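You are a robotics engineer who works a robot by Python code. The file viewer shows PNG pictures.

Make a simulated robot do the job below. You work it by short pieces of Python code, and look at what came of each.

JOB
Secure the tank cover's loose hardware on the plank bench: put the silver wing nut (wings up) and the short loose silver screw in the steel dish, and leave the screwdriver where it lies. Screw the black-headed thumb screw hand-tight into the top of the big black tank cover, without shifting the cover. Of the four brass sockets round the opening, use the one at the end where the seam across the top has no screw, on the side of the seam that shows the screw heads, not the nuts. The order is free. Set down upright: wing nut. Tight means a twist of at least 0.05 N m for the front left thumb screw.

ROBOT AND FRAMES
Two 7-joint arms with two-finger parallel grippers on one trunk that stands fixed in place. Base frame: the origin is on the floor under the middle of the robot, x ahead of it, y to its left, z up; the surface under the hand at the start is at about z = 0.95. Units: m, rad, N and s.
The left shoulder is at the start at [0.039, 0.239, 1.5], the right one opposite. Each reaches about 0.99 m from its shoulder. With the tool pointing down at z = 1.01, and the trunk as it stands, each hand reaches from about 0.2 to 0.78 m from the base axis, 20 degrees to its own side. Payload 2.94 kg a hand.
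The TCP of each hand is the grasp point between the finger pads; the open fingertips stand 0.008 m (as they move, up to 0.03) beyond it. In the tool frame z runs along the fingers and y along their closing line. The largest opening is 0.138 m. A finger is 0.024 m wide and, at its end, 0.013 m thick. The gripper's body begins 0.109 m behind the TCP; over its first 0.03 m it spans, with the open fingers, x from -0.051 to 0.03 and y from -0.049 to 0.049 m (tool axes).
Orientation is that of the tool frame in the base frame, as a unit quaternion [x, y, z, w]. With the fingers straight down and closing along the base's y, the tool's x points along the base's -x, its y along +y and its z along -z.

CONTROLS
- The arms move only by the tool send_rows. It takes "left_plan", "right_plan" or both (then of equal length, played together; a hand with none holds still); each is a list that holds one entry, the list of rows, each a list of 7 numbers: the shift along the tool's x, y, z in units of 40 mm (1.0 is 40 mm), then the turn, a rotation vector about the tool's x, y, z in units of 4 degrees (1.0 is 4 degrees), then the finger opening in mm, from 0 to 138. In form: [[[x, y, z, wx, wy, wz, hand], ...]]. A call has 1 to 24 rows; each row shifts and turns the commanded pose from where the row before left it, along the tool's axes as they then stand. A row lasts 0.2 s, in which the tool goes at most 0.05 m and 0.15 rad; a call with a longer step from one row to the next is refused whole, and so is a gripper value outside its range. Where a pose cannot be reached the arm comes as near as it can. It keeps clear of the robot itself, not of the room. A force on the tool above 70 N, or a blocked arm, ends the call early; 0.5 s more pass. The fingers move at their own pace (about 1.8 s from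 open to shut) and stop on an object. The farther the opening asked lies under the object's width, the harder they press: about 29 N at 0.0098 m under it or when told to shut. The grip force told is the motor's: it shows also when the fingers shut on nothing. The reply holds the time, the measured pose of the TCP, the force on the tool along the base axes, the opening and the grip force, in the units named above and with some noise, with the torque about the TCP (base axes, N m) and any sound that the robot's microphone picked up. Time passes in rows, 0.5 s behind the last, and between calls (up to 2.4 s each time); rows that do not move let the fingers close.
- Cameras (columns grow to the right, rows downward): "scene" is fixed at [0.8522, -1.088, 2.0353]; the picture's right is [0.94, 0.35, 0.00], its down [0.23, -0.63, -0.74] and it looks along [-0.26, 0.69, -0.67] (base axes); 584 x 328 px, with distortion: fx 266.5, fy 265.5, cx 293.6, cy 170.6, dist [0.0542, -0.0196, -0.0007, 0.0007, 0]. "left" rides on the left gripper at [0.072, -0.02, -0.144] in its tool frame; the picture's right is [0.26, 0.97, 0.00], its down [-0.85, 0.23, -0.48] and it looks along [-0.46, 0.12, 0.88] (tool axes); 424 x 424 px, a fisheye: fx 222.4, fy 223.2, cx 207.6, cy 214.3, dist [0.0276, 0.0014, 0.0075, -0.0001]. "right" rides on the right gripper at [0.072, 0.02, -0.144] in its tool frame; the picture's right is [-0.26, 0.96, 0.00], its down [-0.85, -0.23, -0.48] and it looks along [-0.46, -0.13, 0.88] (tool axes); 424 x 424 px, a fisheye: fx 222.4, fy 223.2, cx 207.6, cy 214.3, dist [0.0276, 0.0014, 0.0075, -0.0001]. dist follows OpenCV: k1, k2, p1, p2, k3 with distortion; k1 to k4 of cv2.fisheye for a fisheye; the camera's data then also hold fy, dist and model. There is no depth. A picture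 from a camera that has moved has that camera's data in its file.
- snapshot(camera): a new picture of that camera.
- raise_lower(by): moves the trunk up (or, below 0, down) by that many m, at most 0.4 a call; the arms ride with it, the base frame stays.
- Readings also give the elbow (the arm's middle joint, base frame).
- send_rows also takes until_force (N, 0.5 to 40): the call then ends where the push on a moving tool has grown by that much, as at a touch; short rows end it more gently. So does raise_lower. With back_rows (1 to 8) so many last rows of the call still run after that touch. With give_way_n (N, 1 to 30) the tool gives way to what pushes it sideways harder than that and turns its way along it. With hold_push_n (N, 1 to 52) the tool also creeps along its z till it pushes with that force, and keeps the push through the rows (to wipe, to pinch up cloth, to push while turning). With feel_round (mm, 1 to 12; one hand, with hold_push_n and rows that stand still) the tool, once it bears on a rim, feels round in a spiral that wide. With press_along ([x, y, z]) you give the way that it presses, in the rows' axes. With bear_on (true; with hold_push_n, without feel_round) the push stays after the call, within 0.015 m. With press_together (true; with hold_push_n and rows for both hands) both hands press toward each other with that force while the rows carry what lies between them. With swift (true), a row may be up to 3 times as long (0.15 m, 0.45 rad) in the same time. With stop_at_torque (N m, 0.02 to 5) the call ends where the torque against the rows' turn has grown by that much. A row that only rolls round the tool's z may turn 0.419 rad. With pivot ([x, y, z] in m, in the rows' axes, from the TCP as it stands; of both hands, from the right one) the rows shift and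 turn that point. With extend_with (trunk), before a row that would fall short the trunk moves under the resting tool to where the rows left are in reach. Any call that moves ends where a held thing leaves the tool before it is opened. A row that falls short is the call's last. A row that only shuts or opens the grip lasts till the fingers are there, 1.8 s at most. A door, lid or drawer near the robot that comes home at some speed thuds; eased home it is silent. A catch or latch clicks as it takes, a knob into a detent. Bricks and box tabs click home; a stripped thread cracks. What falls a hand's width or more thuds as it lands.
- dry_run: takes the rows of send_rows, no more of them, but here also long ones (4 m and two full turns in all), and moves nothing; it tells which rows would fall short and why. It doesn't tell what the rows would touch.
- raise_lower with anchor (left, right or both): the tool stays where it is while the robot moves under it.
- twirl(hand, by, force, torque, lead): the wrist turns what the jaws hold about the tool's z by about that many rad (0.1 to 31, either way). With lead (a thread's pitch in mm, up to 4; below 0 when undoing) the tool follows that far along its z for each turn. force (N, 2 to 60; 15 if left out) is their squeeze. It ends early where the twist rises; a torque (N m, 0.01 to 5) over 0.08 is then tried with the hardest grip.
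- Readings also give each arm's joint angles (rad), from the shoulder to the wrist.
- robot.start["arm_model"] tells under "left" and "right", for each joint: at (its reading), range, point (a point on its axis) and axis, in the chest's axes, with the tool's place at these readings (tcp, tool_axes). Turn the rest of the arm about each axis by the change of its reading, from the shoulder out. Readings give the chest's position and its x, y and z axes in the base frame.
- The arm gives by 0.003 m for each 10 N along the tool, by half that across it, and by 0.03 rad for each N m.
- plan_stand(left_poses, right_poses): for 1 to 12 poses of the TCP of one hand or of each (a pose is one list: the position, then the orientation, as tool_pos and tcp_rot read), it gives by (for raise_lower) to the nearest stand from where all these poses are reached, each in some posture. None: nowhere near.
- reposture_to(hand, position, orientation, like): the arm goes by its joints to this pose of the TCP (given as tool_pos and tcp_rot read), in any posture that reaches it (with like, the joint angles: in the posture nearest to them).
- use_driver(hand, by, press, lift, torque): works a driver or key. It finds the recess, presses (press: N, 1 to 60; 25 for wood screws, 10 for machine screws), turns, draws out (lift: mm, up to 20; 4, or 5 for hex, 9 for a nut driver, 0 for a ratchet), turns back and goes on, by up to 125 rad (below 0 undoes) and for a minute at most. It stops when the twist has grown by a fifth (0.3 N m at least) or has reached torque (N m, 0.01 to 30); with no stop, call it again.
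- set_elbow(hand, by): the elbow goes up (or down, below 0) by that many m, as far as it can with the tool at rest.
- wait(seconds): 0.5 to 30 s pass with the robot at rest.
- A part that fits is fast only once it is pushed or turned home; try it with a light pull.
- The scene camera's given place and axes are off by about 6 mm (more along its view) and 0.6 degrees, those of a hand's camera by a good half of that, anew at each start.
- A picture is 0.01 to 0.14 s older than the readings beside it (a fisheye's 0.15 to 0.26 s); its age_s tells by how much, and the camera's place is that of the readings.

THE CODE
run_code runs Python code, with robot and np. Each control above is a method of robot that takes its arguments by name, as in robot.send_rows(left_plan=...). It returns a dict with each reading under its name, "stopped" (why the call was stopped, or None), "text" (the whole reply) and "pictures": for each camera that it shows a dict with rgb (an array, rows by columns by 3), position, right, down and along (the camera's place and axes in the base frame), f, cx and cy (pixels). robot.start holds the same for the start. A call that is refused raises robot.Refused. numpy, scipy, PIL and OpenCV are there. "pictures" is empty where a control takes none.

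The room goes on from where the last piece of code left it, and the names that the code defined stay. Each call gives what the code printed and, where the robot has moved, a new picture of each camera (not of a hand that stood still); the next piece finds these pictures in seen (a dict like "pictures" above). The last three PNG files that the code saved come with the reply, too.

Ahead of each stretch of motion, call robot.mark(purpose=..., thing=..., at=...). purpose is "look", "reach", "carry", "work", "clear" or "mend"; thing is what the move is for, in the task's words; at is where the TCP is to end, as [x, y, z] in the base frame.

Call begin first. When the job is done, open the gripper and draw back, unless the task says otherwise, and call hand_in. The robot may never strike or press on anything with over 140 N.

Request:
begin()

```text
The code runs in /workdir/runs/start0.
time_s: 0.0
left_tool_pos: [0.4239, -0.0812, 1.6287]
left_tcp_rot: [0.0, 1.0, 0.0, 0.0]
left_force: [-0.2, 0.5, 0.5]
left_moment: [-0.02, 0.01, 0.0]
left_finger_gap: 0.1379
left_gripper_force: 0.1
left_joint angles: [2.145, 0.518, -0.942, 1.395, 2.159, -2.009, 1.599]
left_elbow: [0.3426, 0.2271, 1.7253]
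right_tool_pos: [0.4385, -0.5289, 1.6286]
right_tcp_rot: [0.0, 1.0, 0.0, 0.0]
right_force: [0.0, 0.7, 0.2]
right_moment: [0.02, 0.01, -0.01]
right_finger_gap: 0.138
right_gripper_force: 0.0
right_joint angles: [2.183, 0.358, 1.463, 1.422, 0.977, 2.011, 1.587]
right_elbow: [0.3412, -0.2242, 1.7199]
trunk travel left (down, up): [-0.639, 0.096]
chest position: [0.0005, 0.0007, 1.4681]
chest axes: [[1.0, -0.0002, -0.0024], [0.0002, 1.0, 0.0002], [0.0024, -0.0002, 1.0]]
at 0 s; pictures: scene, right, left
```

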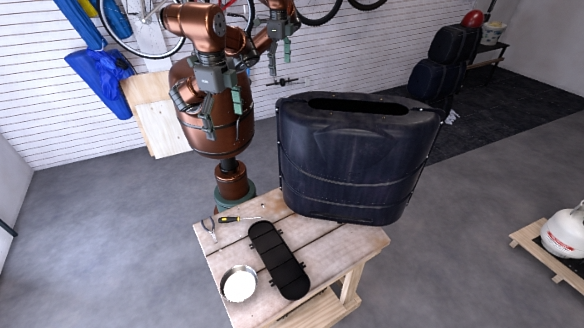

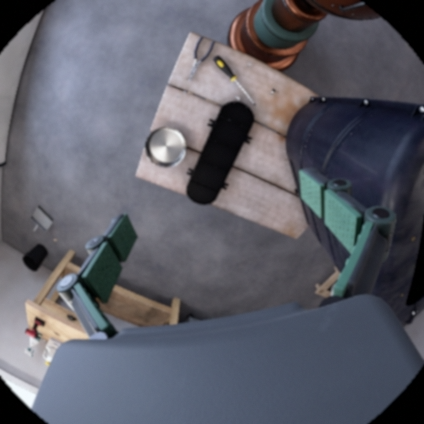

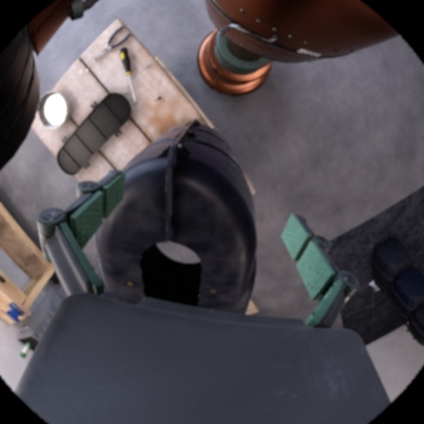

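```python
import numpy as np, cv2
from PIL import Image
s = robot.start
print(s.keys())
for k,v in s['pictures'].items():
    print(k, {kk:(vv if kk!='rgb' else vv.shape) for kk,vv in v.items()})
print(s['arm_model'])
def up(rgb, box, sc, name):
    x0,y0,x1,y1 = box
    im = Image.fromarray(np.asarray(rgb).astype(np.uint8)).crop(box).resize(((x1-x0)*sc,(y1-y0)*sc), Image.BICUBIC)
    im.save(name)
up(s['pictures']['scene']['rgb'], (170,70,460,328), 4, 'a.png')
up(s['pictures']['right']['rgb'], (120,20,340,240), 5, 'b.png')
up(s['pictures']['left']['rgb'], (20,10,290,320), 4, 'c.png')
```

```text
dict_keys(['stopped', 'text', 'time_s', 'left_tool_pos', 'left_tcp_rot', 'left_force', 'left_moment', 'left_finger_gap', 'left_gripper_force', 'left_joint angles', 'left_elbow', 'right_tool_pos', 'right_tcp_rot', 'right_force', 'right_moment', 'right_finger_gap', 'right_gripper_force', 'right_joint angles', 'right_elbow', 'trunk travel left (down, up)', 'chest position', 'chest axes', 'pictures', 'arm_model'])
scene {'position': array([ 0.8522, -1.088 ,  2.0353]), 'right': array([0.9373, 0.3484, 0.    ]), 'down': array([ 0.2345, -0.6308, -0.7397]), 'along': array([-0.2577,  0.6933, -0.6729]), 'f': 266.5, 'cx': 293.6, 'cy': 170.6, 'fy': 265.5, 'dist': array([ 0.0542, -0.0196, -0.0007,  0.0007,  0.    ]), 'model': 'radial', 'age_s': 0.039, 'rgb': (328, 584, 3)}
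right {'position': array([ 0.3659, -0.5094,  1.7734]), 'right': array([ 2.636e-01,  9.647e-01, -8.000e-04]), 'down': array([ 0.8486, -0.2315,  0.4758]), 'along': array([ 0.4588, -0.1261, -0.8796]), 'f': 222.4, 'cx': 207.6, 'cy': 214.3, 'fy': 223.2, 'dist': array([ 0.0276,  0.0014,  0.0075, -0.0001]), 'model': 'fisheye', 'age_s': 0.22, 'rgb': (424, 424, 3)}
left {'position': array([ 0.3514, -0.0993,  1.7737]), 'right': array([-2.608e-01,  9.654e-01,  9.000e-04]), 'down': array([0.849 , 0.2289, 0.476 ]), 'along': array([ 0.4593,  0.1249, -0.8794]), 'f': 222.4, 'cx': 207.6, 'cy': 214.3, 'fy': 223.2, 'dist': array([ 0.0276,  0.0014,  0.0075, -0.0001]), 'model': 'fisheye', 'age_s': 0.214, 'rgb': (424, 424, 3)}
{'left': {'at': [2.14571, 0.51801, -0.94265, 1.39452, 2.1595, -2.00852, 1.59855], 'range': [[-1.15192, 2.96706], [-0.40143, 2.56563], [-2.56563, 2.56563], [0.03491, 2.51327], [-2.86234, 2.86234], [-2.00713, 2.00713], [-3.00197, 3.00197]], 'point': [[0.0196, 0.1753, 0.0001], [0.0379, 0.2393, 0.0323], [0.1299, 0.2449, 0.0965], [0.3391, 0.2285, 0.2567], [0.3627, 0.1351, 0.3195], [0.422, -0.0794, 0.4193], [0.4221, -0.0795, 0.3643]], 'axis': [[0.0001, -0.9554, -0.2953], [-0.544, -0.2478, 0.8016], [-0.8192, -0.0499, -0.5714], [0.5469, -0.3681, -0.7519], [0.0264, 0.9053, -0.424], [-0.9996, 0.0281, -0.0024], [-0.0024, 0.0003, 1.0]], 'slides': [False, False, False, False, False, False, False], 'tcp': [0.4226, -0.0795, 0.1623], 'tool_axes': [[-1.0, 0.0004, -0.0024], [0.0004, 1.0, -0.0003], [0.0024, -0.0003, -1.0]]}, 'right': {'at': [2.18411, 0.35762, 1.46346, 1.42192, 0.97651, 2.00992, 1.5872], 'range': [[-1.15192, 2.96706], [-0.40143, 2.56563], [-2.56563, 2.56563], [0.03491, 2.51327], [-2.86234, 2.86234], [-2.00713, 2.00713], [-3.00197, 3.00197]], 'point': [[0.0196, -0.1746, 0.0002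], [0.0374, -0.2383, 0.0331], [0.1291, -0.2254, 0.0967], [0.3396, -0.2249, 0.256], [0.3672, -0.3169, 0.3192], [0.4359, -0.5285, 0.4195], [0.436, -0.5285, 0.3645]], 'axis': [[-0.0001, -0.9553, 0.2958], [0.5758, -0.2419, -0.781], [0.8162, 0.1149, 0.5662], [0.5674, -0.3437, -0.7483], [0.0136, -0.9047, 0.4259], [0.9999, 0.0162, 0.0024], [0.0025, -0.0007, -1.0]], 'slides': [False, False, False, False, False, False, False], 'tcp': [0.4365, -0.5287, 0.1625], 'tool_axes': [[-1.0, 0.0001, -0.0025], [0.0001, 1.0, -0.0008], [0.0025, -0.0007, -1.0]]}}
at 0 s; pictures: a.png, b.png, c.png
```

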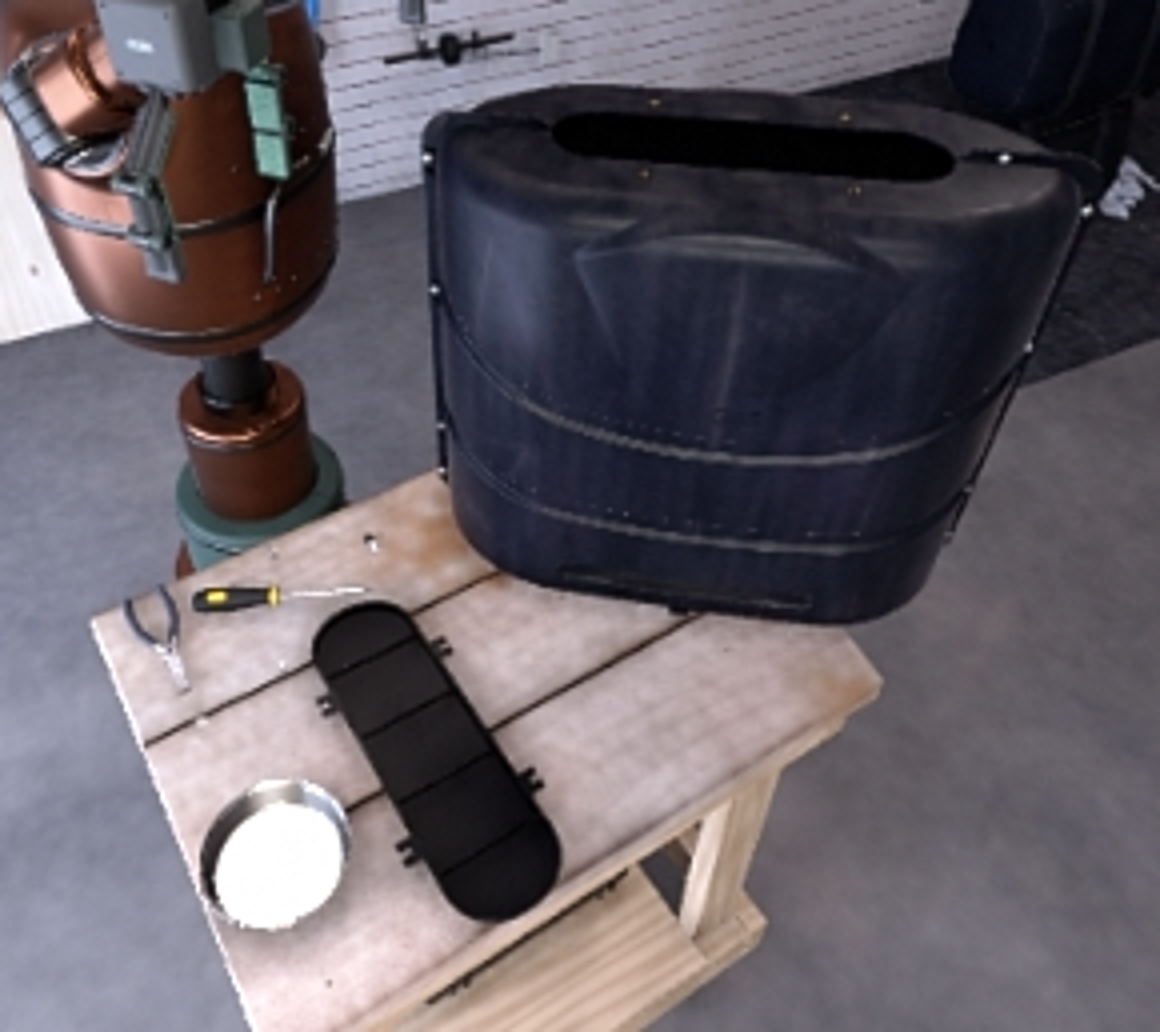

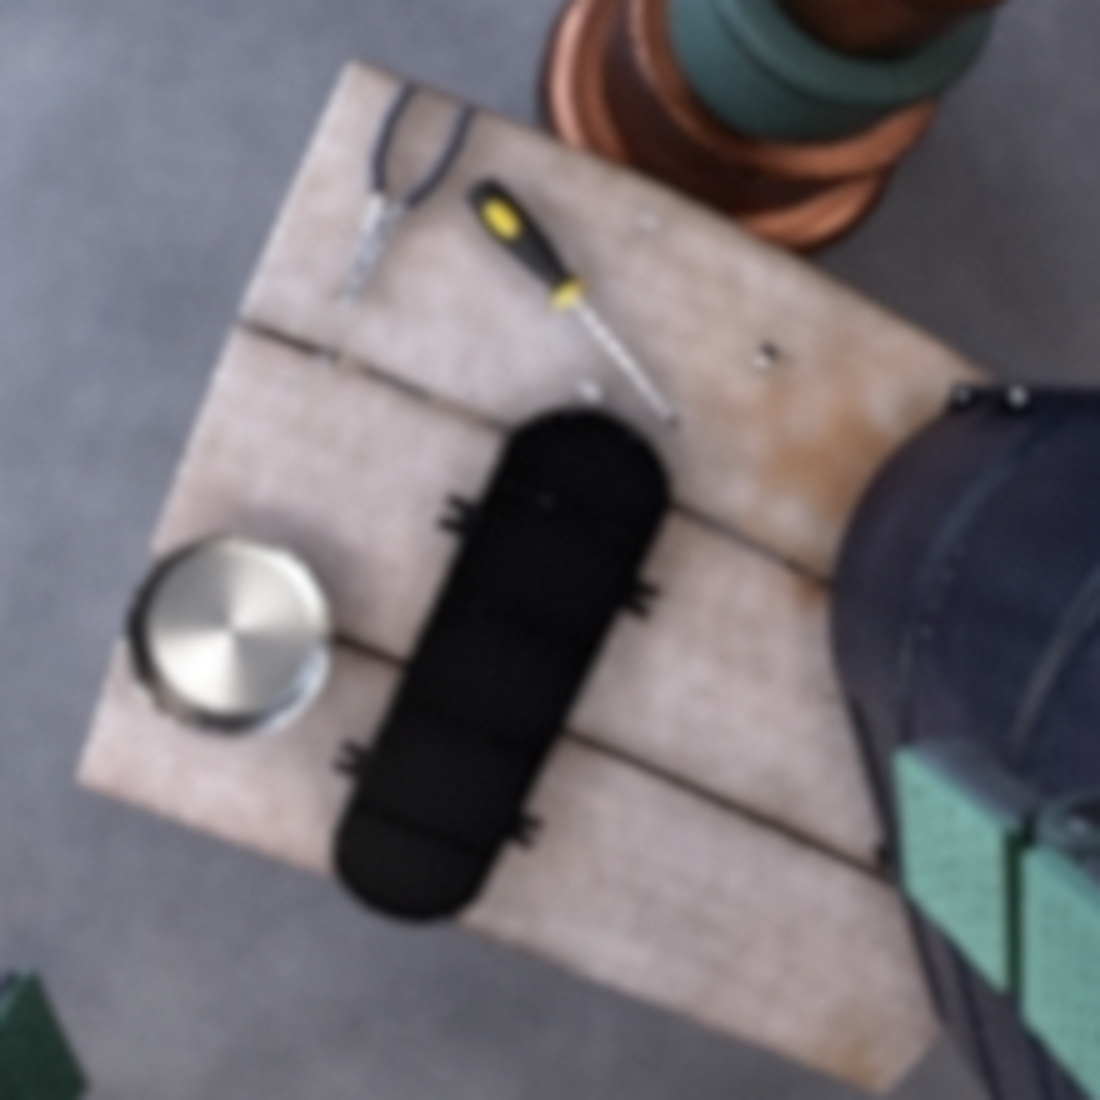

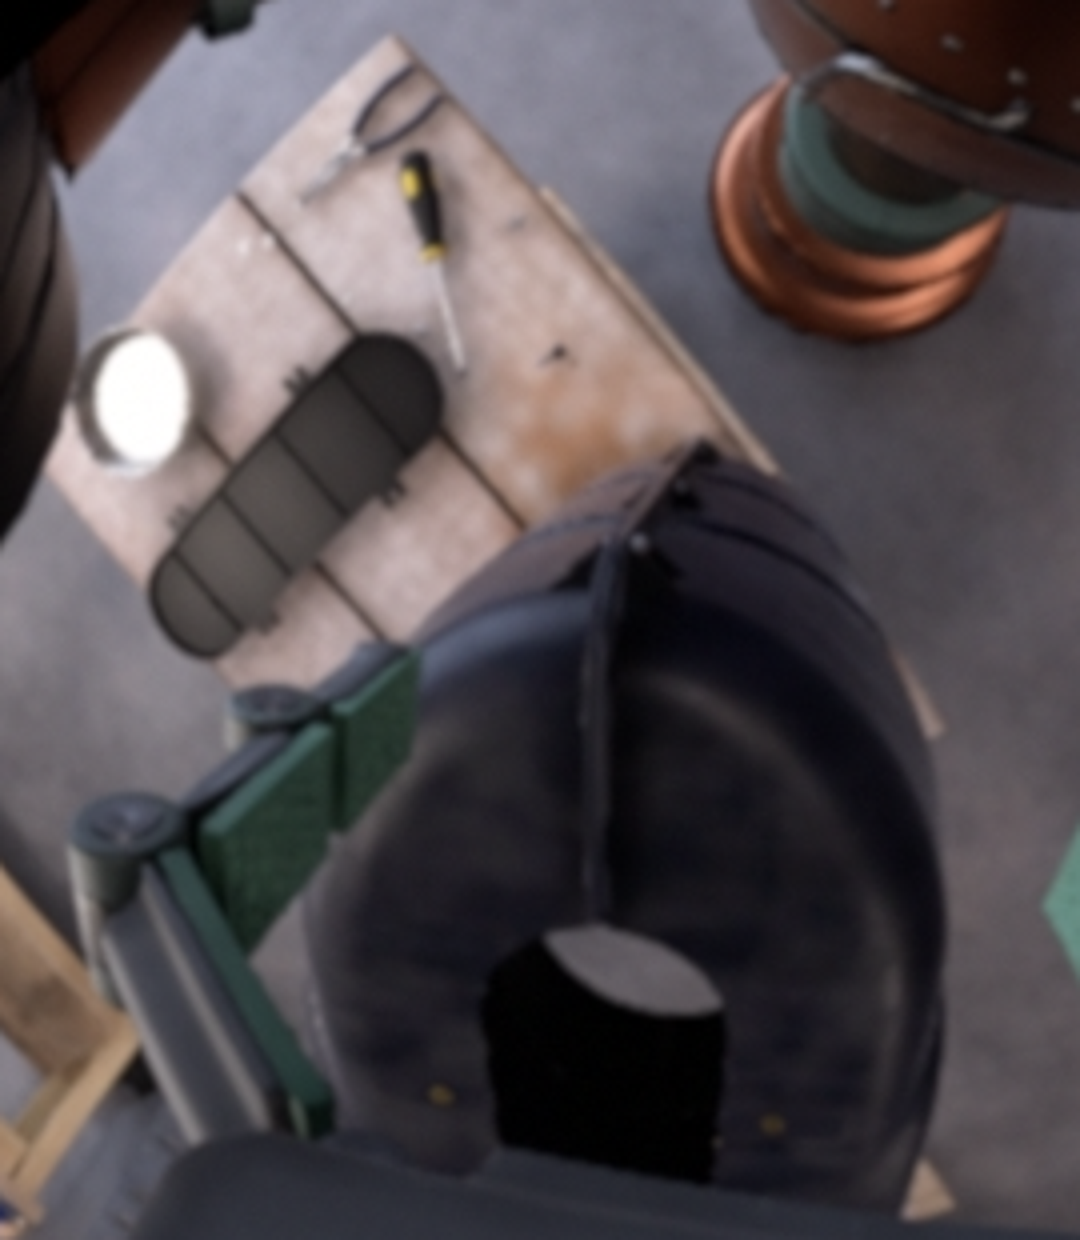

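```python
from scipy.spatial.transform import Rotation as Rot
def Kd(p):
    return np.array([[p['f'],0,p['cx']],[0,p['fy'],p['cy']],[0,0,1.]]), np.array(p['dist'],float)
def camR(p):
    return np.stack([p['right'],p['down'],p['along']],1)
def ray(p,uv):
    K,d = Kd(p)
    pts = np.array(uv,float).reshape(1,1,2)
    if p['model']=='fisheye': n = cv2.fisheye.undistortPoints(pts,K,d.reshape(4,1))
    else: n = cv2.undistortPoints(pts,K,d)
    v = camR(p)@np.array([n[0,0,0],n[0,0,1],1.]); return np.array(p['position'],float), v/np.linalg.norm(v)
def proj(p,X):
    K,d = Kd(p)
    X = np.atleast_2d(X); c = (X-p['position'])@camR(p)
    if p['model']=='fisheye': uv,_ = cv2.fisheye.projectPoints(c.reshape(-1,1,3),np.zeros(3),np.zeros(3),K,d.reshape(4,1))
    else: uv,_ = cv2.projectPoints(c.reshape(-1,1,3),np.zeros(3),np.zeros(3),K,d)
    return uv.reshape(-1,2)
def onz(p,uv,z):
    o,v = ray(p,uv); return o+v*(z-o[2])/v[2]
def tri(obs):
    A=np.zeros((3,3));b=np.zeros(3);rs=[]
    for p,uv in obs:
        o,v=ray(p,uv);M=np.eye(3)-np.outer(v,v);A+=M;b+=M@o;rs.append((o,M))
    X=np.linalg.solve(A,b)
    return X,[round(float(np.linalg.norm(M@(X-o))),4) for o,M in rs]
def avg(cam,n=8):
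    ps=[robot.snapshot(camera=cam)['pictures'][cam] for _ in range(n)]
    p=dict(ps[-1]); p['rgb']=np.mean([np.asarray(q['rgb'],float) for q in ps],0)
    for k in ('position','right','down','along'): p[k]=np.mean([q[k] for q in ps],0)
    return p
def up(rgb, box, sc, name, gamma=1.0):
    x0,y0,x1,y1 = box
    a=np.asarray(rgb,np.float32)[y0:y1,x0:x1]
    a=255*(a/255)**gamma
    a=cv2.resize(a,None,fx=sc,fy=sc,interpolation=cv2.INTER_CUBIC)
    Image.fromarray(np.clip(a,0,255).astype(np.uint8)).save(name)
def px(box,sc,xy): return (box[0]+(xy[0]+.5)/sc-.5, box[1]+(xy[1]+.5)/sc-.5)
np.set_printoptions(precision=4,suppress=True,linewidth=160)
S0=avg('scene'); R0=avg('right'); L0=avg('left')
A=(170,70);B=(120,20);C=(20,10)
for nm,a,b,c in [('thumb',(370,540),(768,352),(558,352)),('wing?',(203,720),(335,360),(255,245)),('b',(283,663),(588,390),(345,297)),('c',(274,553),(648,218),(515,224)),('corner',(92,622),(350,62),(393,35)),('dish',(277,860),(230,632),(140,398))]:
    print(nm, tri([(S0,px(A,4,a)),(R0,px(B,5,b)),(L0,px(C,4,c))]))
for nm,a,c in [('sockR',(645,174),(440,1094)),('sockL',(655,102),(772,1124))]:
    print(nm, tri([(S0,px(A,4,a)),(L0,px(C,4,c))]))
up(S0['rgb'],(185,185,295,275),10,'a.png')
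up(S0['rgb'],(265,80,455,230),6,'b.png',0.6)
up(R0['rgb'],(160,25,340,125),7,'c.png')
```

```text
thumb (array([ 0.3717, -0.2714,  0.9436]), [0.0034, 0.0043, 0.0017])
wing? (array([ 0.3109, -0.5813,  0.9532]), [0.0062, 0.0124, 0.0079])
b (array([ 0.3617, -0.4561,  0.9623]), [0.0348, 0.0516, 0.0222])
c (array([ 0.2624, -0.3359,  0.9448]), [0.0033, 0.0058, 0.0035])
corner (array([ 0.0952, -0.5037,  0.9295]), [0.0022, 0.0044, 0.0027])
dish (array([ 0.4738, -0.701 ,  0.9587]), [0.0019, 0.0004, 0.0018])
sockR (array([ 0.6674, -0.1626,  1.4972]), [0.0035, 0.0035])
sockL (array([ 0.6391, -0.0131,  1.4985]), [0.0035, 0.0035])
at 0 s; pictures: a.png, b.png, c.png
```

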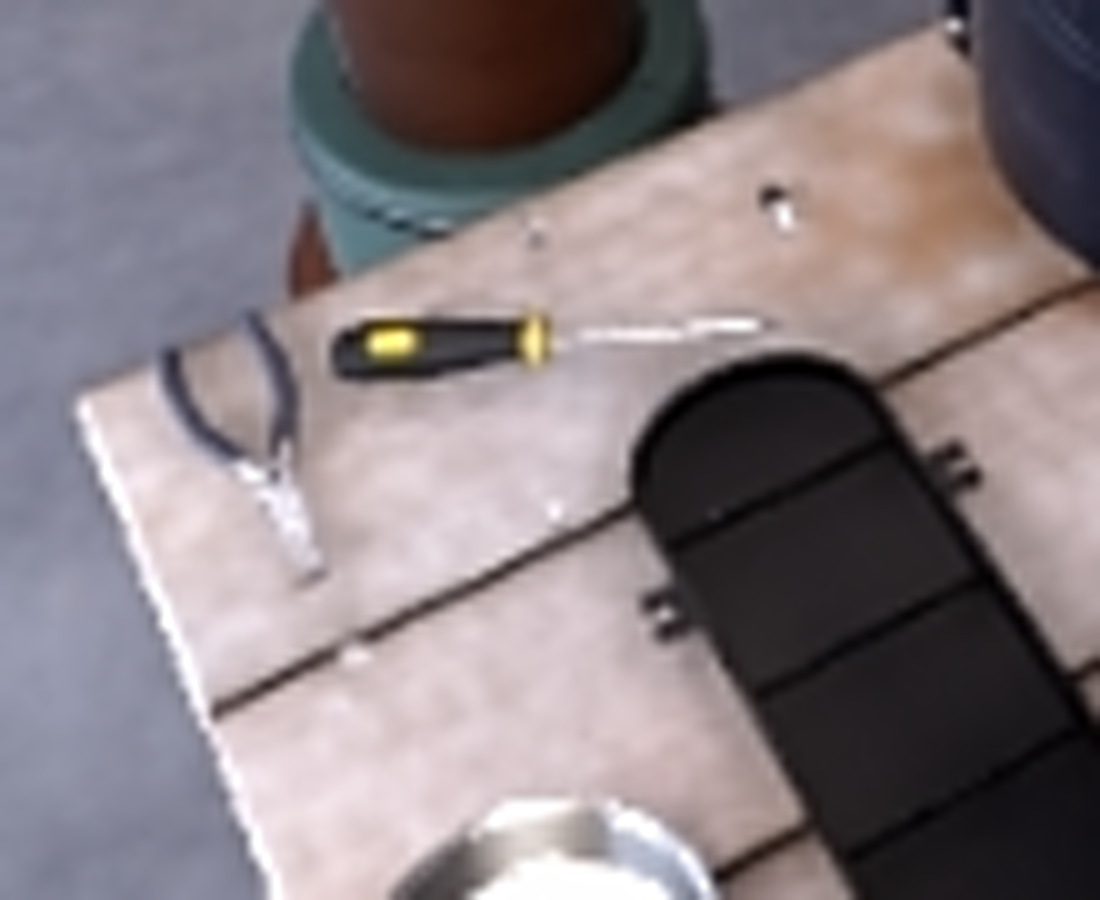

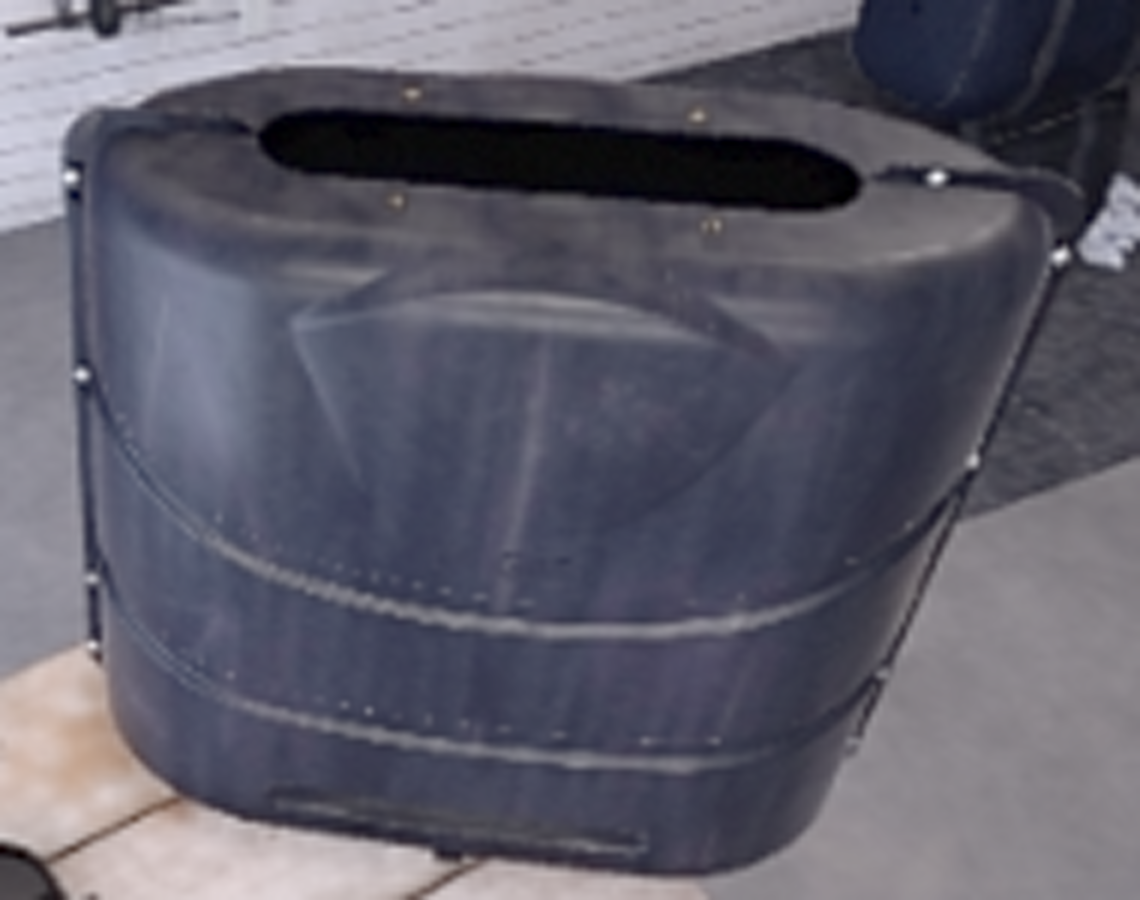

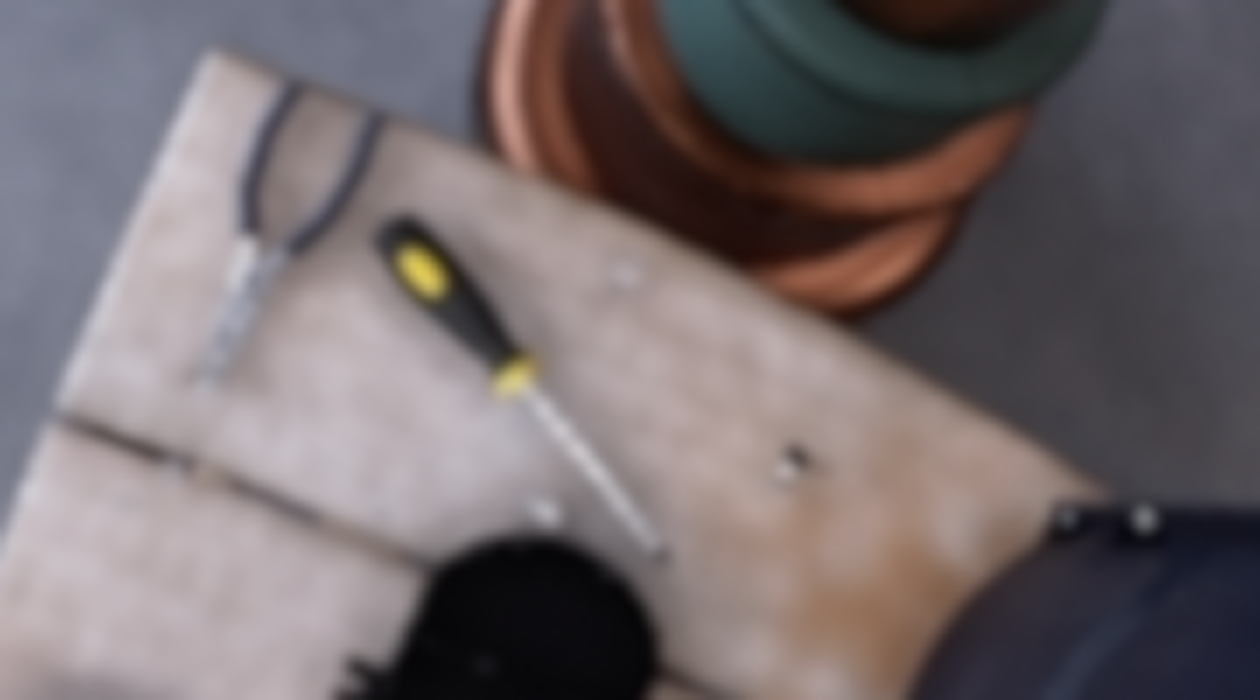

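```python
for z in (0.945,):
    print('S', [onz(S0,px((185,185),10,q),z) for q in [(775,195),(785,222),(535,235),(555,510),(355,650),(80,402),(765,326)]])
    print('R', [onz(R0,px((160,25),7,q),z) for q in [(797,457),(783,478),(625,272),(543,510),(178,468),(205,475),(212,50),(658,550)]])
    print('L', [onz(L0,px(C,4,q),z) for q in [(560,351),(542,363),(515,224),(345,297),(243,247),(268,240),(393,35),(463,370)]])
up(L0['rgb'],(60,15,200,125),9,'a.png')
up(L0['rgb'],(140,105,220,185),12,'b.png',0.6)
up(R0['rgb'],(300,80,424,130),10,'c.png',0.6)
print([onz(S0,px((265,80),6,q),1.498) for q in [(397,201),(412,94),(698,116),(712,226),(260,138),(862,183)]])
dq=[0,1,0,0]
for nm,pp in [('sock',[0.667,-0.163,1.53]),('dish',[0.474,-0.70,0.96]),('wing',[0.311,-0.581,0.955]),('c',[0.262,-0.336,0.955]),('thumb',[0.372,-0.271,0.955])]:
    for h in ('left','right'):
        r=robot.plan_stand(**{h+'_poses':[pp+dq]}); print(nm,h,r['text'])
```

```text
S [array([ 0.3696, -0.2728,  0.945 ]), array([ 0.3826, -0.2879,  0.945 ]), array([ 0.2634, -0.3413,  0.945 ]), array([ 0.3561, -0.4874,  0.945 ]), array([ 0.3075, -0.5845,  0.945 ]), array([ 0.1063, -0.512 ,  0.945 ]), array([ 0.4025, -0.3536,  0.945 ])]
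R [array([ 0.3715, -0.2664,  0.945 ]), array([ 0.3811, -0.2762,  0.945 ]), array([ 0.2604, -0.332 ,  0.945 ]), array([ 0.3723, -0.4031,  0.945 ]), array([ 0.3035, -0.5757,  0.945 ]), array([ 0.311 , -0.5636,  0.945 ]), array([ 0.0962, -0.4996,  0.945 ]), array([ 0.4054, -0.3498,  0.945 ])]
L [array([ 0.3715, -0.2709,  0.945 ]), array([ 0.3854, -0.2847,  0.945 ]), array([ 0.2649, -0.3383,  0.945 ]), array([ 0.3546, -0.4874,  0.945 ]), array([ 0.3171, -0.6075,  0.945 ]), array([ 0.3083, -0.5807,  0.945 ]), array([ 0.1014, -0.4985,  0.945 ]), array([ 0.4053, -0.3569,  0.945 ])]
[array([ 0.6657, -0.1693,  1.498 ]), array([ 0.6378, -0.0201,  1.498 ]), array([0.8337, 0.0143, 1.498 ]), array([ 0.8605, -0.1321,  1.498 ]), array([ 0.5555, -0.1194,  1.498 ]), array([ 0.9452, -0.0449,  1.498 ])]
sock left by: None
sock right by: 0.0
dish left by: None
dish right by: -0.4
wing left by: None
wing right by: 0.0
c left by: -0.2
c right by: 0.0
thumb left by: -0.3
thumb right by: 0.0
at 0 s; pictures: scene, a.png, b.png, c.png
```

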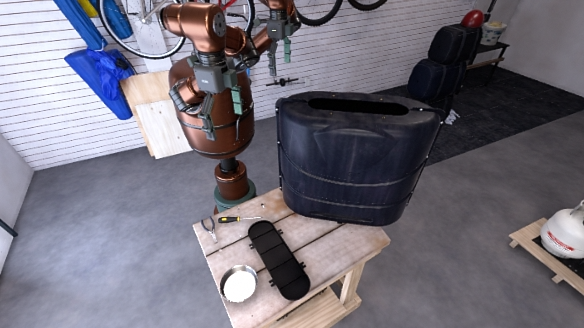

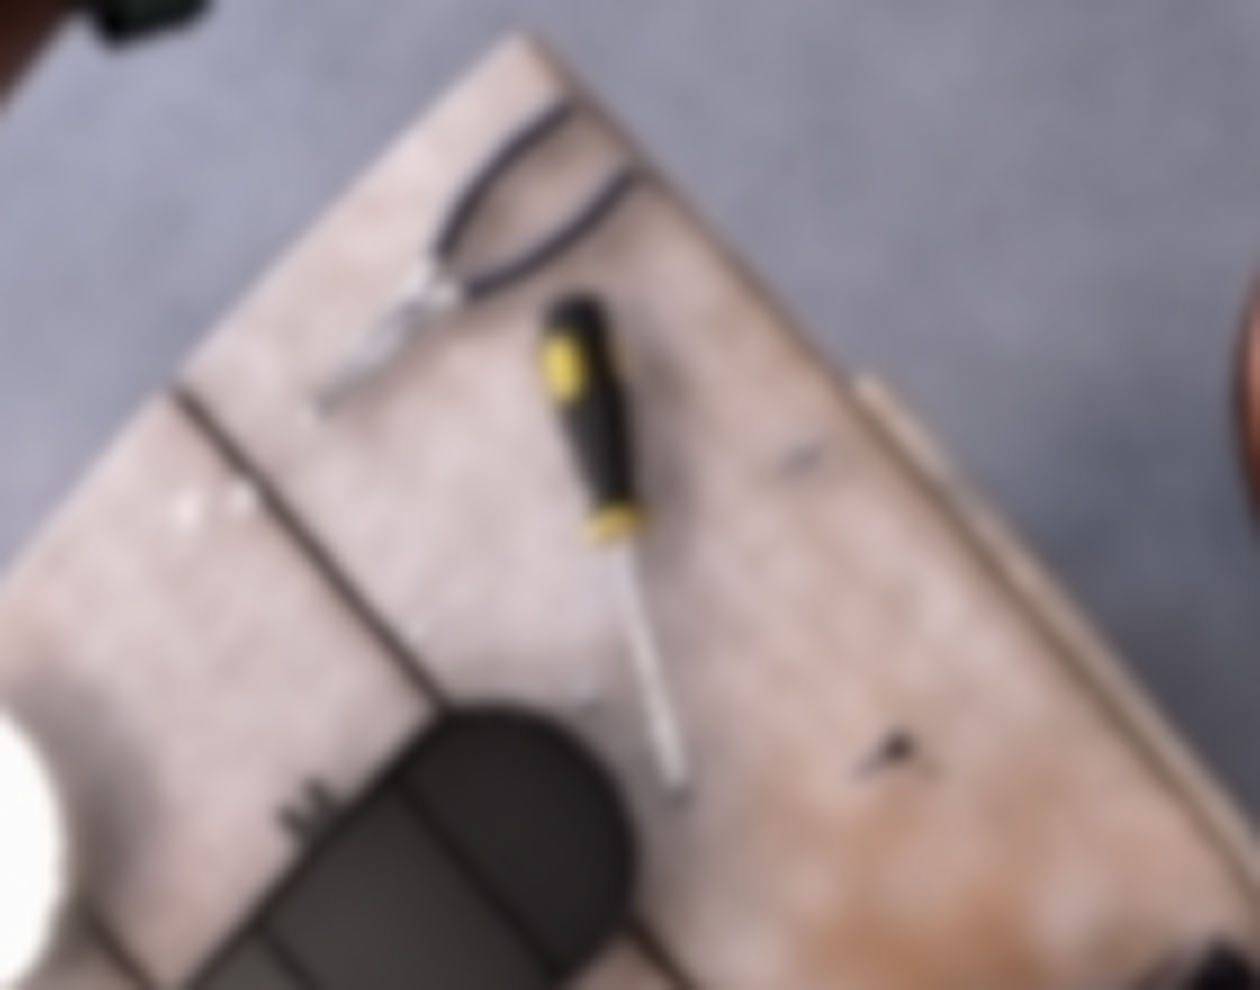

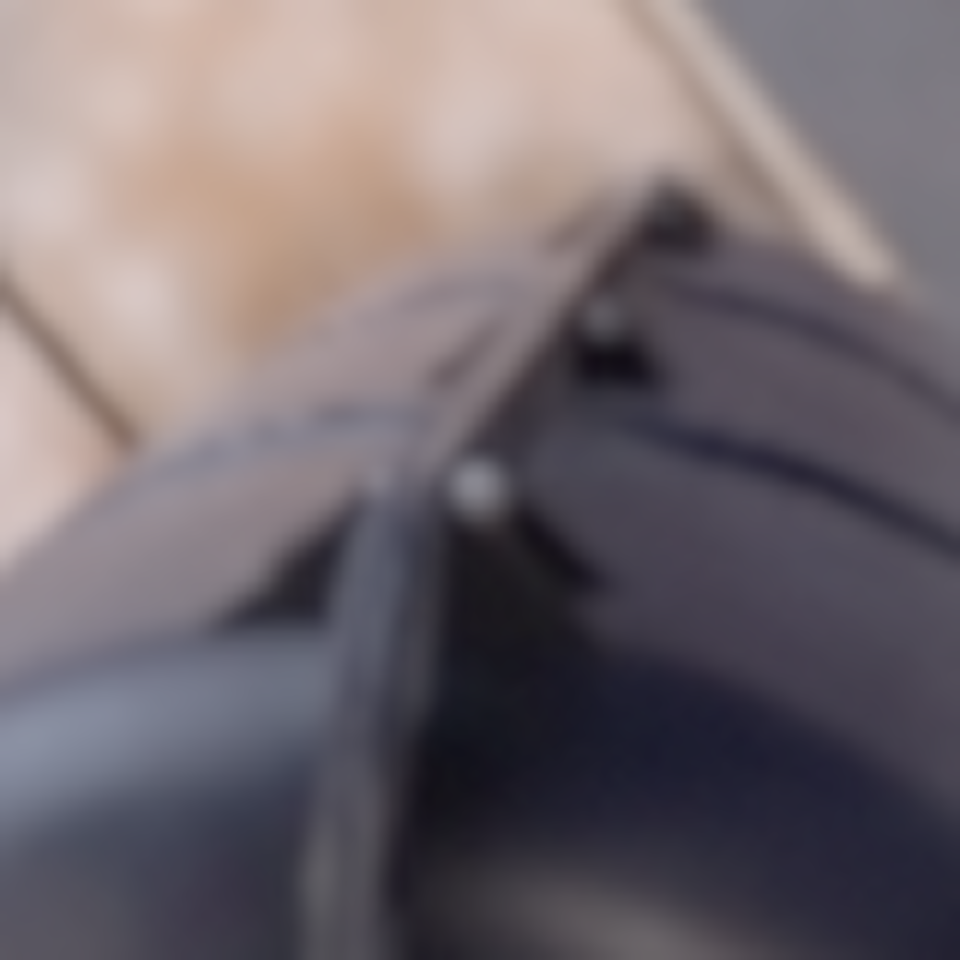

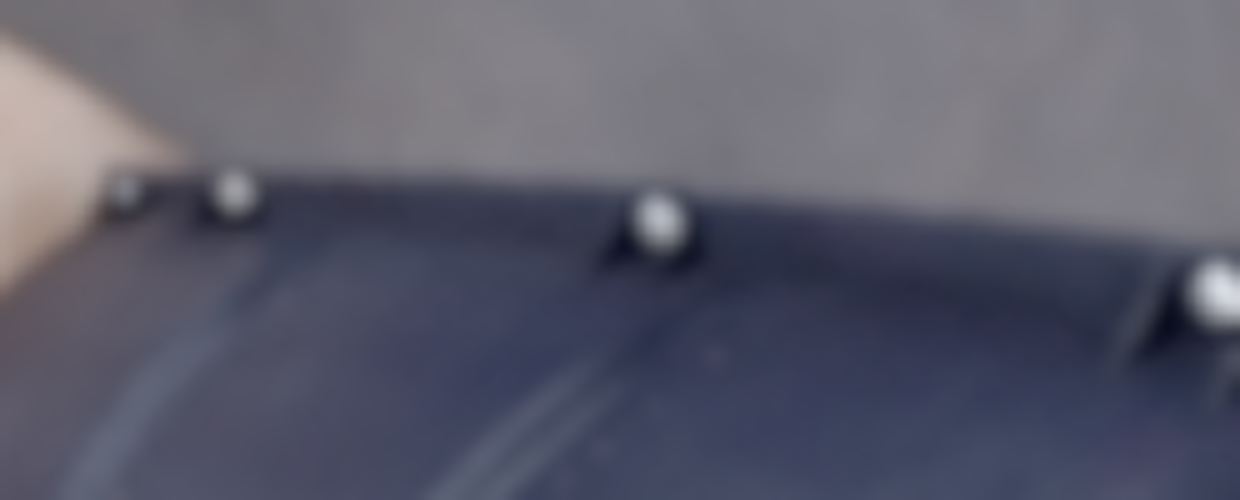

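```python
from scipy.optimize import least_squares
from scipy.spatial.transform import Slerp
AM=robot.start['arm_model']
def fk(h,q,chest=None,full=False):
    m=AM[h]; R=np.eye(3); t=np.zeros(3); pts=[]
    for i in range(7):
        a=np.array(m['axis'][i]);a/=np.linalg.norm(a);p=np.array(m['point'][i])
        pts.append(R@p+t)
        Ri=Rot.from_rotvec(a*(q[i]-m['at'][i])).as_matrix()
        t=R@(p-Ri@p)+t; R=R@Ri
    c=np.array(robot.start['chest position']) if chest is None else np.array(chest)
    P=R@np.array(m['tcp'])+t+c; Rt=R@np.array(m['tool_axes']).T
    return (P,Rt,np.array(pts)+c) if full else (P,Rt)
def ik(h,P,R,q0,chest=None,w=0.003):
    rg=np.array(AM[h]['range']); q0=np.clip(q0,rg[:,0]+1e-3,rg[:,1]-1e-3)
    def f(q):
        p,r=fk(h,q,chest); return np.r_[p-P,0.3*Rot.from_matrix(r@R.T).as_rotvec(),w*(q-q0)]
    s=least_squares(f,q0,bounds=(rg[:,0],rg[:,1])); e=f(s.x)
    return s.x,np.linalg.norm(e[:3]),np.linalg.norm(e[3:6])/0.3
RD=Rot.from_quat([0,1,0,0]).as_matrix()
def Rz(d): return Rot.from_euler('z',d,degrees=True).as_matrix()
def down(yaw,tilt=0): return Rz(yaw)@RD@Rot.from_euler('y',tilt,degrees=True).as_matrix()
def pose(P,R): return [float(v) for v in np.r_[P,Rot.from_matrix(R).as_quat()]]
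for P in ([0.474,-0.70,0.96],[0.455,-0.68,0.96]):
  for yaw in (-90,-45,0,45):
    q,e,er=ik('right',np.array(P),down(yaw),np.array([0.8,0.6,0.5,1.0,0.5,1.0,1.0]))
    print(P,yaw,robot.plan_stand(right_poses=[pose(P,down(yaw))])['text'],q,e,er)
print(fk('right',robot.start['right_joint angles'],full=True))
print(fk('right',np.zeros(7),full=True))
```

```text
[0.474, -0.7, 0.96] -90 by: -0.4 [ 0.383   0.7474  0.1653  1.0035  0.6221 -1.5978  1.1959] 9.417807671586026e-05 8.770129814559765e-05
[0.474, -0.7, 0.96] -45 by: -0.4 [ 0.344   0.9454 -0.1848  1.0628  0.9763 -1.4598  0.5763] 5.1816344094434125e-05 0.00019340978179272766
[0.474, -0.7, 0.96] 0 by: -0.4 [1.0702 0.448  2.09   1.1058 1.9098 1.2912 1.6499] 2.027625400793442e-05 0.0001754269573664455
[0.474, -0.7, 0.96] 45 by: -0.4 [1.0185 0.4266 1.9979 1.0988 1.9971 1.3491 0.8917] 3.8706700852718056e-05 0.0002512057713597817
[0.455, -0.68, 0.96] -90 by: -0.3 [ 0.2429  0.8723 -0.0249  1.2144  0.8581 -1.5527  1.3868] 8.267956799214161e-05 0.00013990837331661284
[0.455, -0.68, 0.96] -45 by: -0.3 [ 0.2489  1.0469 -0.2911  1.2466  1.0992 -1.4013  0.7146] 4.876133436733609e-05 0.00020435961524300578
[0.455, -0.68, 0.96] 0 by: -0.3 [1.0854 0.3622 2.0818 1.2705 1.9608 1.3163 1.5683] 3.142613816479609e-05 0.00021202433543137192
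[0.455, -0.68, 0.96] 45 by: -0.3 [1.0133 0.3335 1.9681 1.2623 2.0609 1.3954 0.8237] 4.718805374129805e-05 0.00027842598502435885
(array([ 0.437 , -0.528 ,  1.6303]), array([[-1.    ,  0.0006,  0.002 ],
       [ 0.0006,  1.    ,  0.0003],
       [-0.002 ,  0.0002, -1.    ]]), array([[ 0.0201, -0.1739,  1.4683],
       [ 0.0379, -0.2376,  1.5012],
       [ 0.1297, -0.2248,  1.5647],
       [ 0.3403, -0.2244,  1.7238],
       [ 0.3679, -0.3165,  1.787 ],
       [ 0.4365, -0.5281,  1.8873],
       [ 0.4366, -0.528 ,  1.8323]]))
(array([ 0.0205, -0.3137,  0.4914]), array([[-1.    , -0.0001,  0.0004],
       [-0.0001,  1.    , -0.0005],
       [-0.0004, -0.0006, -1.    ]]), array([[ 0.0201, -0.1739,  1.4683],
       [ 0.0201, -0.2478,  1.4683],
       [ 0.0202, -0.2478,  1.356 ],
       [ 0.052 , -0.248 ,  1.0939],
       [ 0.0203, -0.248 ,  0.9834],
       [ 0.0204, -0.3136,  0.7484],
       [ 0.0204, -0.3136,  0.6934]]))
at 0 s; pictures: scene
```

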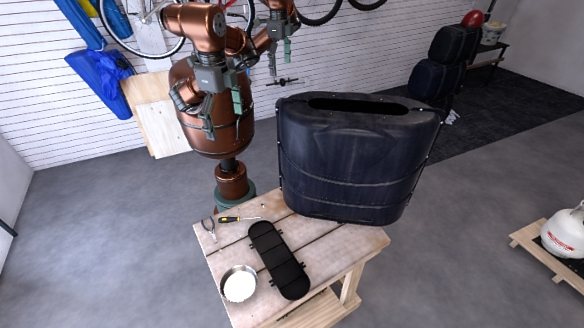

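```python
ST={'last':robot.start}
def cur(h,r=None):
    r=r or ST['last']; return np.array(r[h+'_tool_pos'],float), Rot.from_quat(r[h+'_tcp_rot']).as_matrix()
def rows_of(P0,R0_,seq):
    rows=[];P,R=P0,R0_
    for (p,r,g) in seq:
        rows.append([float(v) for v in np.r_[R.T@(np.array(p)-P)/0.04, np.degrees(Rot.from_matrix(R.T@r).as_rotvec())/4, g]]); P,R=np.array(p,float),r
    return rows
P,R=cur('right')
seq=[([0.36,-0.52,1.35],down(0),100),([0.31,-0.52,1.10],down(0),60),([0.31,-0.58,0.96],down(0),60),([0.31,-0.58,1.05],down(0),60),([0.455,-0.68,1.03],down(0),60),([0.455,-0.68,0.96],down(0),60),([0.474,-0.70,0.96],down(0),60)]
r=robot.dry_run(right_plan=[rows_of(P,R,seq)]); print(r['text'])
```

```text
every row is in reach
at 0 s; pictures: scene
```

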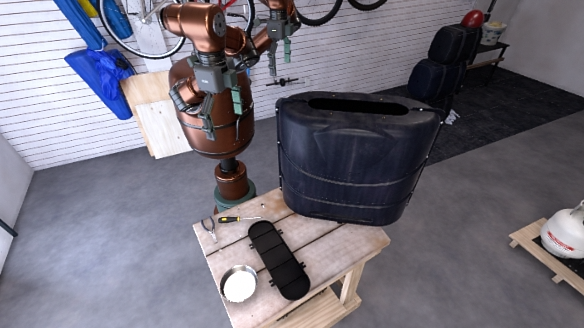

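```python
for a,b in [((72,178),(1220,292)),((82,374),(660,220)),((92,579),(234,192)),((94,648),(125,190))]:
    print(tri([(S0,px((265,80),6,a)),(R0,px((300,80),10,b))]))
CC=np.array([0.75,-0.071]); CA=np.array([np.cos(np.radians(10.6)),np.sin(np.radians(10.6))])
def cover_dist(p):
    d=np.array(p[:2])-CC; t=np.clip(d@CA,-0.17,0.17); h=np.linalg.norm(d-t*CA)-0.185
    v=p[2]-1.51
    return float(np.hypot(max(h,0),max(v,0))) if (h>0 or v>0) else float(max(h,v))
def sim(h,seq,q=None,n=6,chest=None,P=None,R=None,verbose=True):
    q=np.array(ST['last'][h+'_joint angles']) if q is None else q
    chest=ST['last']['chest position'] if chest is None else chest
    if P is None: P,R=fk(h,q,chest)
    for p,r,*_ in seq:
        sl=Slerp([0,1],Rot.from_matrix([R,r])); md=9
        for t in np.linspace(0,1,n+1)[1:]:
            q,e,er=ik(h,P+(np.array(p)-P)*t,sl(t).as_matrix(),q,chest)
            pts=fk(h,q,chest,True)[2]
            md=min(md,min(cover_dist(pts[i]*(1-s)+pts[i+1]*s) for i in range(2,6) for s in (0,.5,1)))
        if verbose: print(np.round(p,3),'q',np.round(q,2),'elbow',np.round(pts[3],3),'clear %.3f err %.4f %.3f'%(md,e,er))
        P,R=np.array(p,float),r
    return q
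sim('right',seq)
```

```text
(array([ 0.4223, -0.1354,  1.4561]), [0.0064, 0.0064])
(array([ 0.422 , -0.1317,  1.2767]), [0.0058, 0.0058])
(array([ 0.422 , -0.1319,  1.0473]), [0.0047, 0.0047])
(array([ 0.4219, -0.1321,  0.9588]), [0.0058, 0.0058])
[ 0.36 -0.52  1.35] q [1.9  0.1  1.74 2.21 1.25 1.58 1.2 ] elbow [ 0.396 -0.163  1.593] clear 0.084 err 0.0000 0.000
[ 0.31 -0.52  1.1 ] q [1.51 0.03 2.22 2.31 1.92 1.39 1.01] elbow [ 0.408 -0.182  1.428] clear 0.001 err 0.0000 0.000
[ 0.31 -0.58  0.96] q [1.24 0.14 2.35 1.95 2.12 1.27 1.06] elbow [ 0.387 -0.251  1.336] clear 0.013 err 0.0000 0.000
[ 0.31 -0.58  1.05] q [1.37 0.16 2.24 2.11 1.97 1.37 1.02] elbow [ 0.405 -0.244  1.389] clear 0.043 err 0.0000 0.000
[ 0.455 -0.68   1.03 ] q [1.28 0.4  2.14 1.42 1.79 1.31 1.48] elbow [ 0.39  -0.34   1.383] clear 0.050 err 0.0000 0.000
[ 0.455 -0.68   0.96 ] q [1.16 0.41 2.21 1.28 1.85 1.22 1.53] elbow [ 0.372 -0.355  1.344] clear 0.125 err 0.0000 0.000
[ 0.474 -0.7    0.96 ] q [1.13 0.48 2.19 1.11 1.81 1.22 1.63] elbow [ 0.36  -0.384  1.342] clear 0.149 err 0.0000 0.000
at 0 s; pictures: none, as the robot has not moved
```

```python
def family(h,P,R,n=60,chest=None,seed=0):
    rg=np.array(AM[h]['range']); rs=np.random.RandomState(seed); out=[]
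    chest=ST['last']['chest position'] if chest is None else chest
    for i in range(n):
        q0=rg[:,0]+rs.rand(7)*(rg[:,1]-rg[:,0])
        q,e,er=ik(h,np.array(P),R,q0,chest,w=0.001)
        if e<0.002 and er<0.01 and all(np.abs(q-o).max()>0.25 for o in out): out.append(q)
    out.sort(key=lambda q:(q[5]>0,q[2]))
    for q in out:
        pts=fk(h,q,chest,True)[2]
        md=min(cover_dist(pts[i]*(1-s)+pts[i+1]*s) for i in range(2,6) for s in (0,.25,.5,.75,1))
        print('  q',np.round(q,2),'elbow',np.round(pts[3],2),'clear %.3f margin %.2f'%(md,np.min(np.minimum(q-rg[:,0],rg[:,1]-q))))
    return out
for nm,P,R in [('hover',[0.32,-0.55,1.08],down(0)),('c',[0.263,-0.337,0.98],down(-30)),('thumb tilt',[0.36,-0.26,0.975],down(-47,-40)),('sock',[0.667,-0.163,1.54],down(0))]:
    print(nm, R[:,2]); family('right',P,R,40)
```

```text
hover [ 0.  0. -1.]
  q [ 0.64  1.89 -1.32  2.22  1.42 -0.84  0.58] elbow [ 0.05 -0.61  1.57] clear 0.334 margin 0.29
  q [ 0.32  1.88 -0.99  2.21  1.44 -0.86  0.58] elbow [ 0.05 -0.61  1.57] clear 0.334 margin 0.30
  q [-0.93  2.57 -0.09  2.12  2.06 -0.2   0.32] elbow [ 0.21 -0.49  1.67] clear 0.331 margin 0.00
  q [-0.42  1.49  0.03  2.17  1.31 -1.3   0.49] elbow [-0.02 -0.62  1.44] clear 0.334 margin 0.35
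  q [-0.88  2.16  0.07  2.15  1.58 -0.59  0.58] elbow [ 0.11 -0.57  1.62] clear 0.334 margin 0.28
  q [-0.26  0.97  0.23  2.16  1.05 -1.83  0.3 ] elbow [-0.03 -0.56  1.26] clear 0.334 margin 0.18
  q [ 0.81 -0.05  1.34  1.88 -0.81 -2.01 -1.39] elbow [ 0.3  -0.23  1.21] clear 0.121 margin 0.00
  q [ 1.11 -0.03  1.7   1.85 -1.07 -1.74 -1.59] elbow [ 0.36 -0.21  1.29] clear 0.058 margin 0.27
  q [-0.29  1.68 -0.2   1.79 -1.56  1.08 -3.  ] elbow [ 0.02 -0.62  1.5 ] clear 0.332 margin 0.00
  q [ 0.82 -0.07  1.6   2.18  2.26  2.01  1.36] elbow [ 0.3  -0.22  1.21] clear 0.120 margin 0.00
  q [1.67 0.28 2.42 2.2  1.84 1.08 0.95] elbow [ 0.42 -0.25  1.51] clear 0.036 margin 0.15
  q [1.81 0.46 2.57 2.19 1.78 0.82 0.88] elbow [ 0.4  -0.3   1.58] clear 0.103 margin 0.00
c [ 0.  0. -1.]
  q [ 0.88  1.46 -1.92  2.46  0.6  -0.95  2.04] elbow [ 0.17 -0.6   1.46] clear 0.212 margin 0.05
  q [-0.22  0.98 -0.5   2.44  0.66 -1.61  1.4 ] elbow [-0.02 -0.55  1.25] clear 0.212 margin 0.07
  q [-0.31  0.63 -0.3   2.41  0.5  -1.85  1.11] elbow [-0.06 -0.46  1.17] clear 0.212 margin 0.10
  q [-0.31  0.3  -0.15  2.37  0.28 -2.01  0.79] elbow [-0.07 -0.35  1.12] clear 0.212 margin 0.00
  q [-0.09 -0.4   0.34  2.26 -0.38 -2.01 -0.06] elbow [ 0.02 -0.11  1.12] clear 0.212 margin 0.00
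  q [ 1.55 -0.4   2.48  2.16 -0.97 -1.16 -1.17] elbow [ 0.34 -0.03  1.39] clear 0.045 margin 0.00
  q [ 1.34  1.31 -2.2   2.17 -2.14  0.71 -1.28] elbow [ 0.25 -0.55  1.51] clear 0.212 margin 0.34
  q [ 0.87  1.44 -1.63  2.18 -2.1   0.93 -1.51] elbow [ 0.18 -0.59  1.46] clear 0.212 margin 0.34
  q [ 0.65  1.44 -1.36  2.18 -2.1   1.01 -1.58] elbow [ 0.15 -0.6   1.43] clear 0.212 margin 0.34
  q [ 0.31  1.39 -0.95  2.17 -2.11  1.16 -1.7 ] elbow [ 0.1  -0.61  1.39] clear 0.212 margin 0.34
  q [-0.26  0.75 -0.04  2.19 -2.41  1.75 -2.25] elbow [-0.04 -0.5   1.2 ] clear 0.212 margin 0.26
thumb tilt [ 0.4384 -0.4701 -0.766 ]
  q [ 1.38  0.57 -2.46  2.3   0.55 -1.57 -3.  ] elbow [ 0.4  -0.35  1.42] clear 0.116 margin 0.00
  q [ 0.99  0.79 -2.07  2.28  0.35 -1.82  2.88] elbow [ 0.32 -0.45  1.33] clear 0.133 margin 0.12
  q [ 0.55  0.82 -1.61  2.23  0.07 -1.93  2.46] elbow [ 0.21 -0.48  1.24] clear 0.133 margin 0.07
  q [ 0.1   0.63 -1.12  2.15 -0.3  -1.9   1.93] elbow [ 0.07 -0.44  1.15] clear 0.133 margin 0.11
  q [-0.28  0.16 -0.66  2.05 -0.72 -1.6   1.34] elbow [-0.06 -0.29  1.1 ] clear 0.133 margin 0.41
  q [-0.49 -0.4  -0.33  2.   -0.99 -1.15  0.89] elbow [-0.1  -0.09  1.15] clear 0.133 margin 0.00
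  q [ 1.35  0.57 -2.13  2.07 -2.42  1.57 -0.21] elbow [ 0.4  -0.34  1.41] clear 0.072 margin 0.44
  q [ 0.9   0.8  -1.61  2.13 -2.72  1.84 -0.68] elbow [ 0.3  -0.45  1.31] clear 0.133 margin 0.15
  q [-0.14  0.41 -0.5   2.27  2.74  1.78 -1.88] elbow [-0.01 -0.38  1.12] clear 0.133 margin 0.13
sock [ 0.  0. -1.]
  q [ 2.32  0.54 -2.31  0.82  2.7  -1.63  0.41] elbow [ 0.32 -0.23  1.75] clear 0.232 margin 0.16
  q [ 2.2   0.66 -1.9   0.91  2.35 -1.71  0.58] elbow [ 0.34 -0.28  1.73] clear 0.232 margin 0.30
  q [ 1.88  0.68 -1.11  0.98  1.76 -2.01  0.78] elbow [ 0.38 -0.31  1.65] clear 0.171 margin 0.00
  q [ 2.11  0.    1.86  0.51 -1.61 -2.01 -0.07] elbow [ 0.36 -0.11  1.65] clear 0.146 margin 0.00
  q [ 2.24  0.6  -2.52  0.64 -0.35  1.69 -3.  ] elbow [ 0.34 -0.26  1.72] clear 0.232 margin 0.00
  q [ 2.09  0.66 -1.96  0.55 -0.84  1.82 -2.89] elbow [ 0.36 -0.29  1.69] clear 0.210 margin 0.12
  q [ 2.02  0.66 -1.67  0.53 -1.1   1.89 -2.85] elbow [ 0.37 -0.29  1.67] clear 0.193 margin 0.12
  q [ 1.91  0.63 -1.2   0.5  -1.51  2.01 -2.83] elbow [ 0.38 -0.29  1.65] clear 0.167 margin 0.00
  q [ 2.12 -0.05  1.79  0.98  1.39  2.01  2.61] elbow [ 0.35 -0.09  1.65] clear 0.144 margin 0.00
  q [2.34 0.13 2.46 0.91 0.85 1.73 2.77] elbow [ 0.32 -0.12  1.72] clear 0.219 margin 0.10
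at 0 s; pictures: none, as the robot has not moved
```

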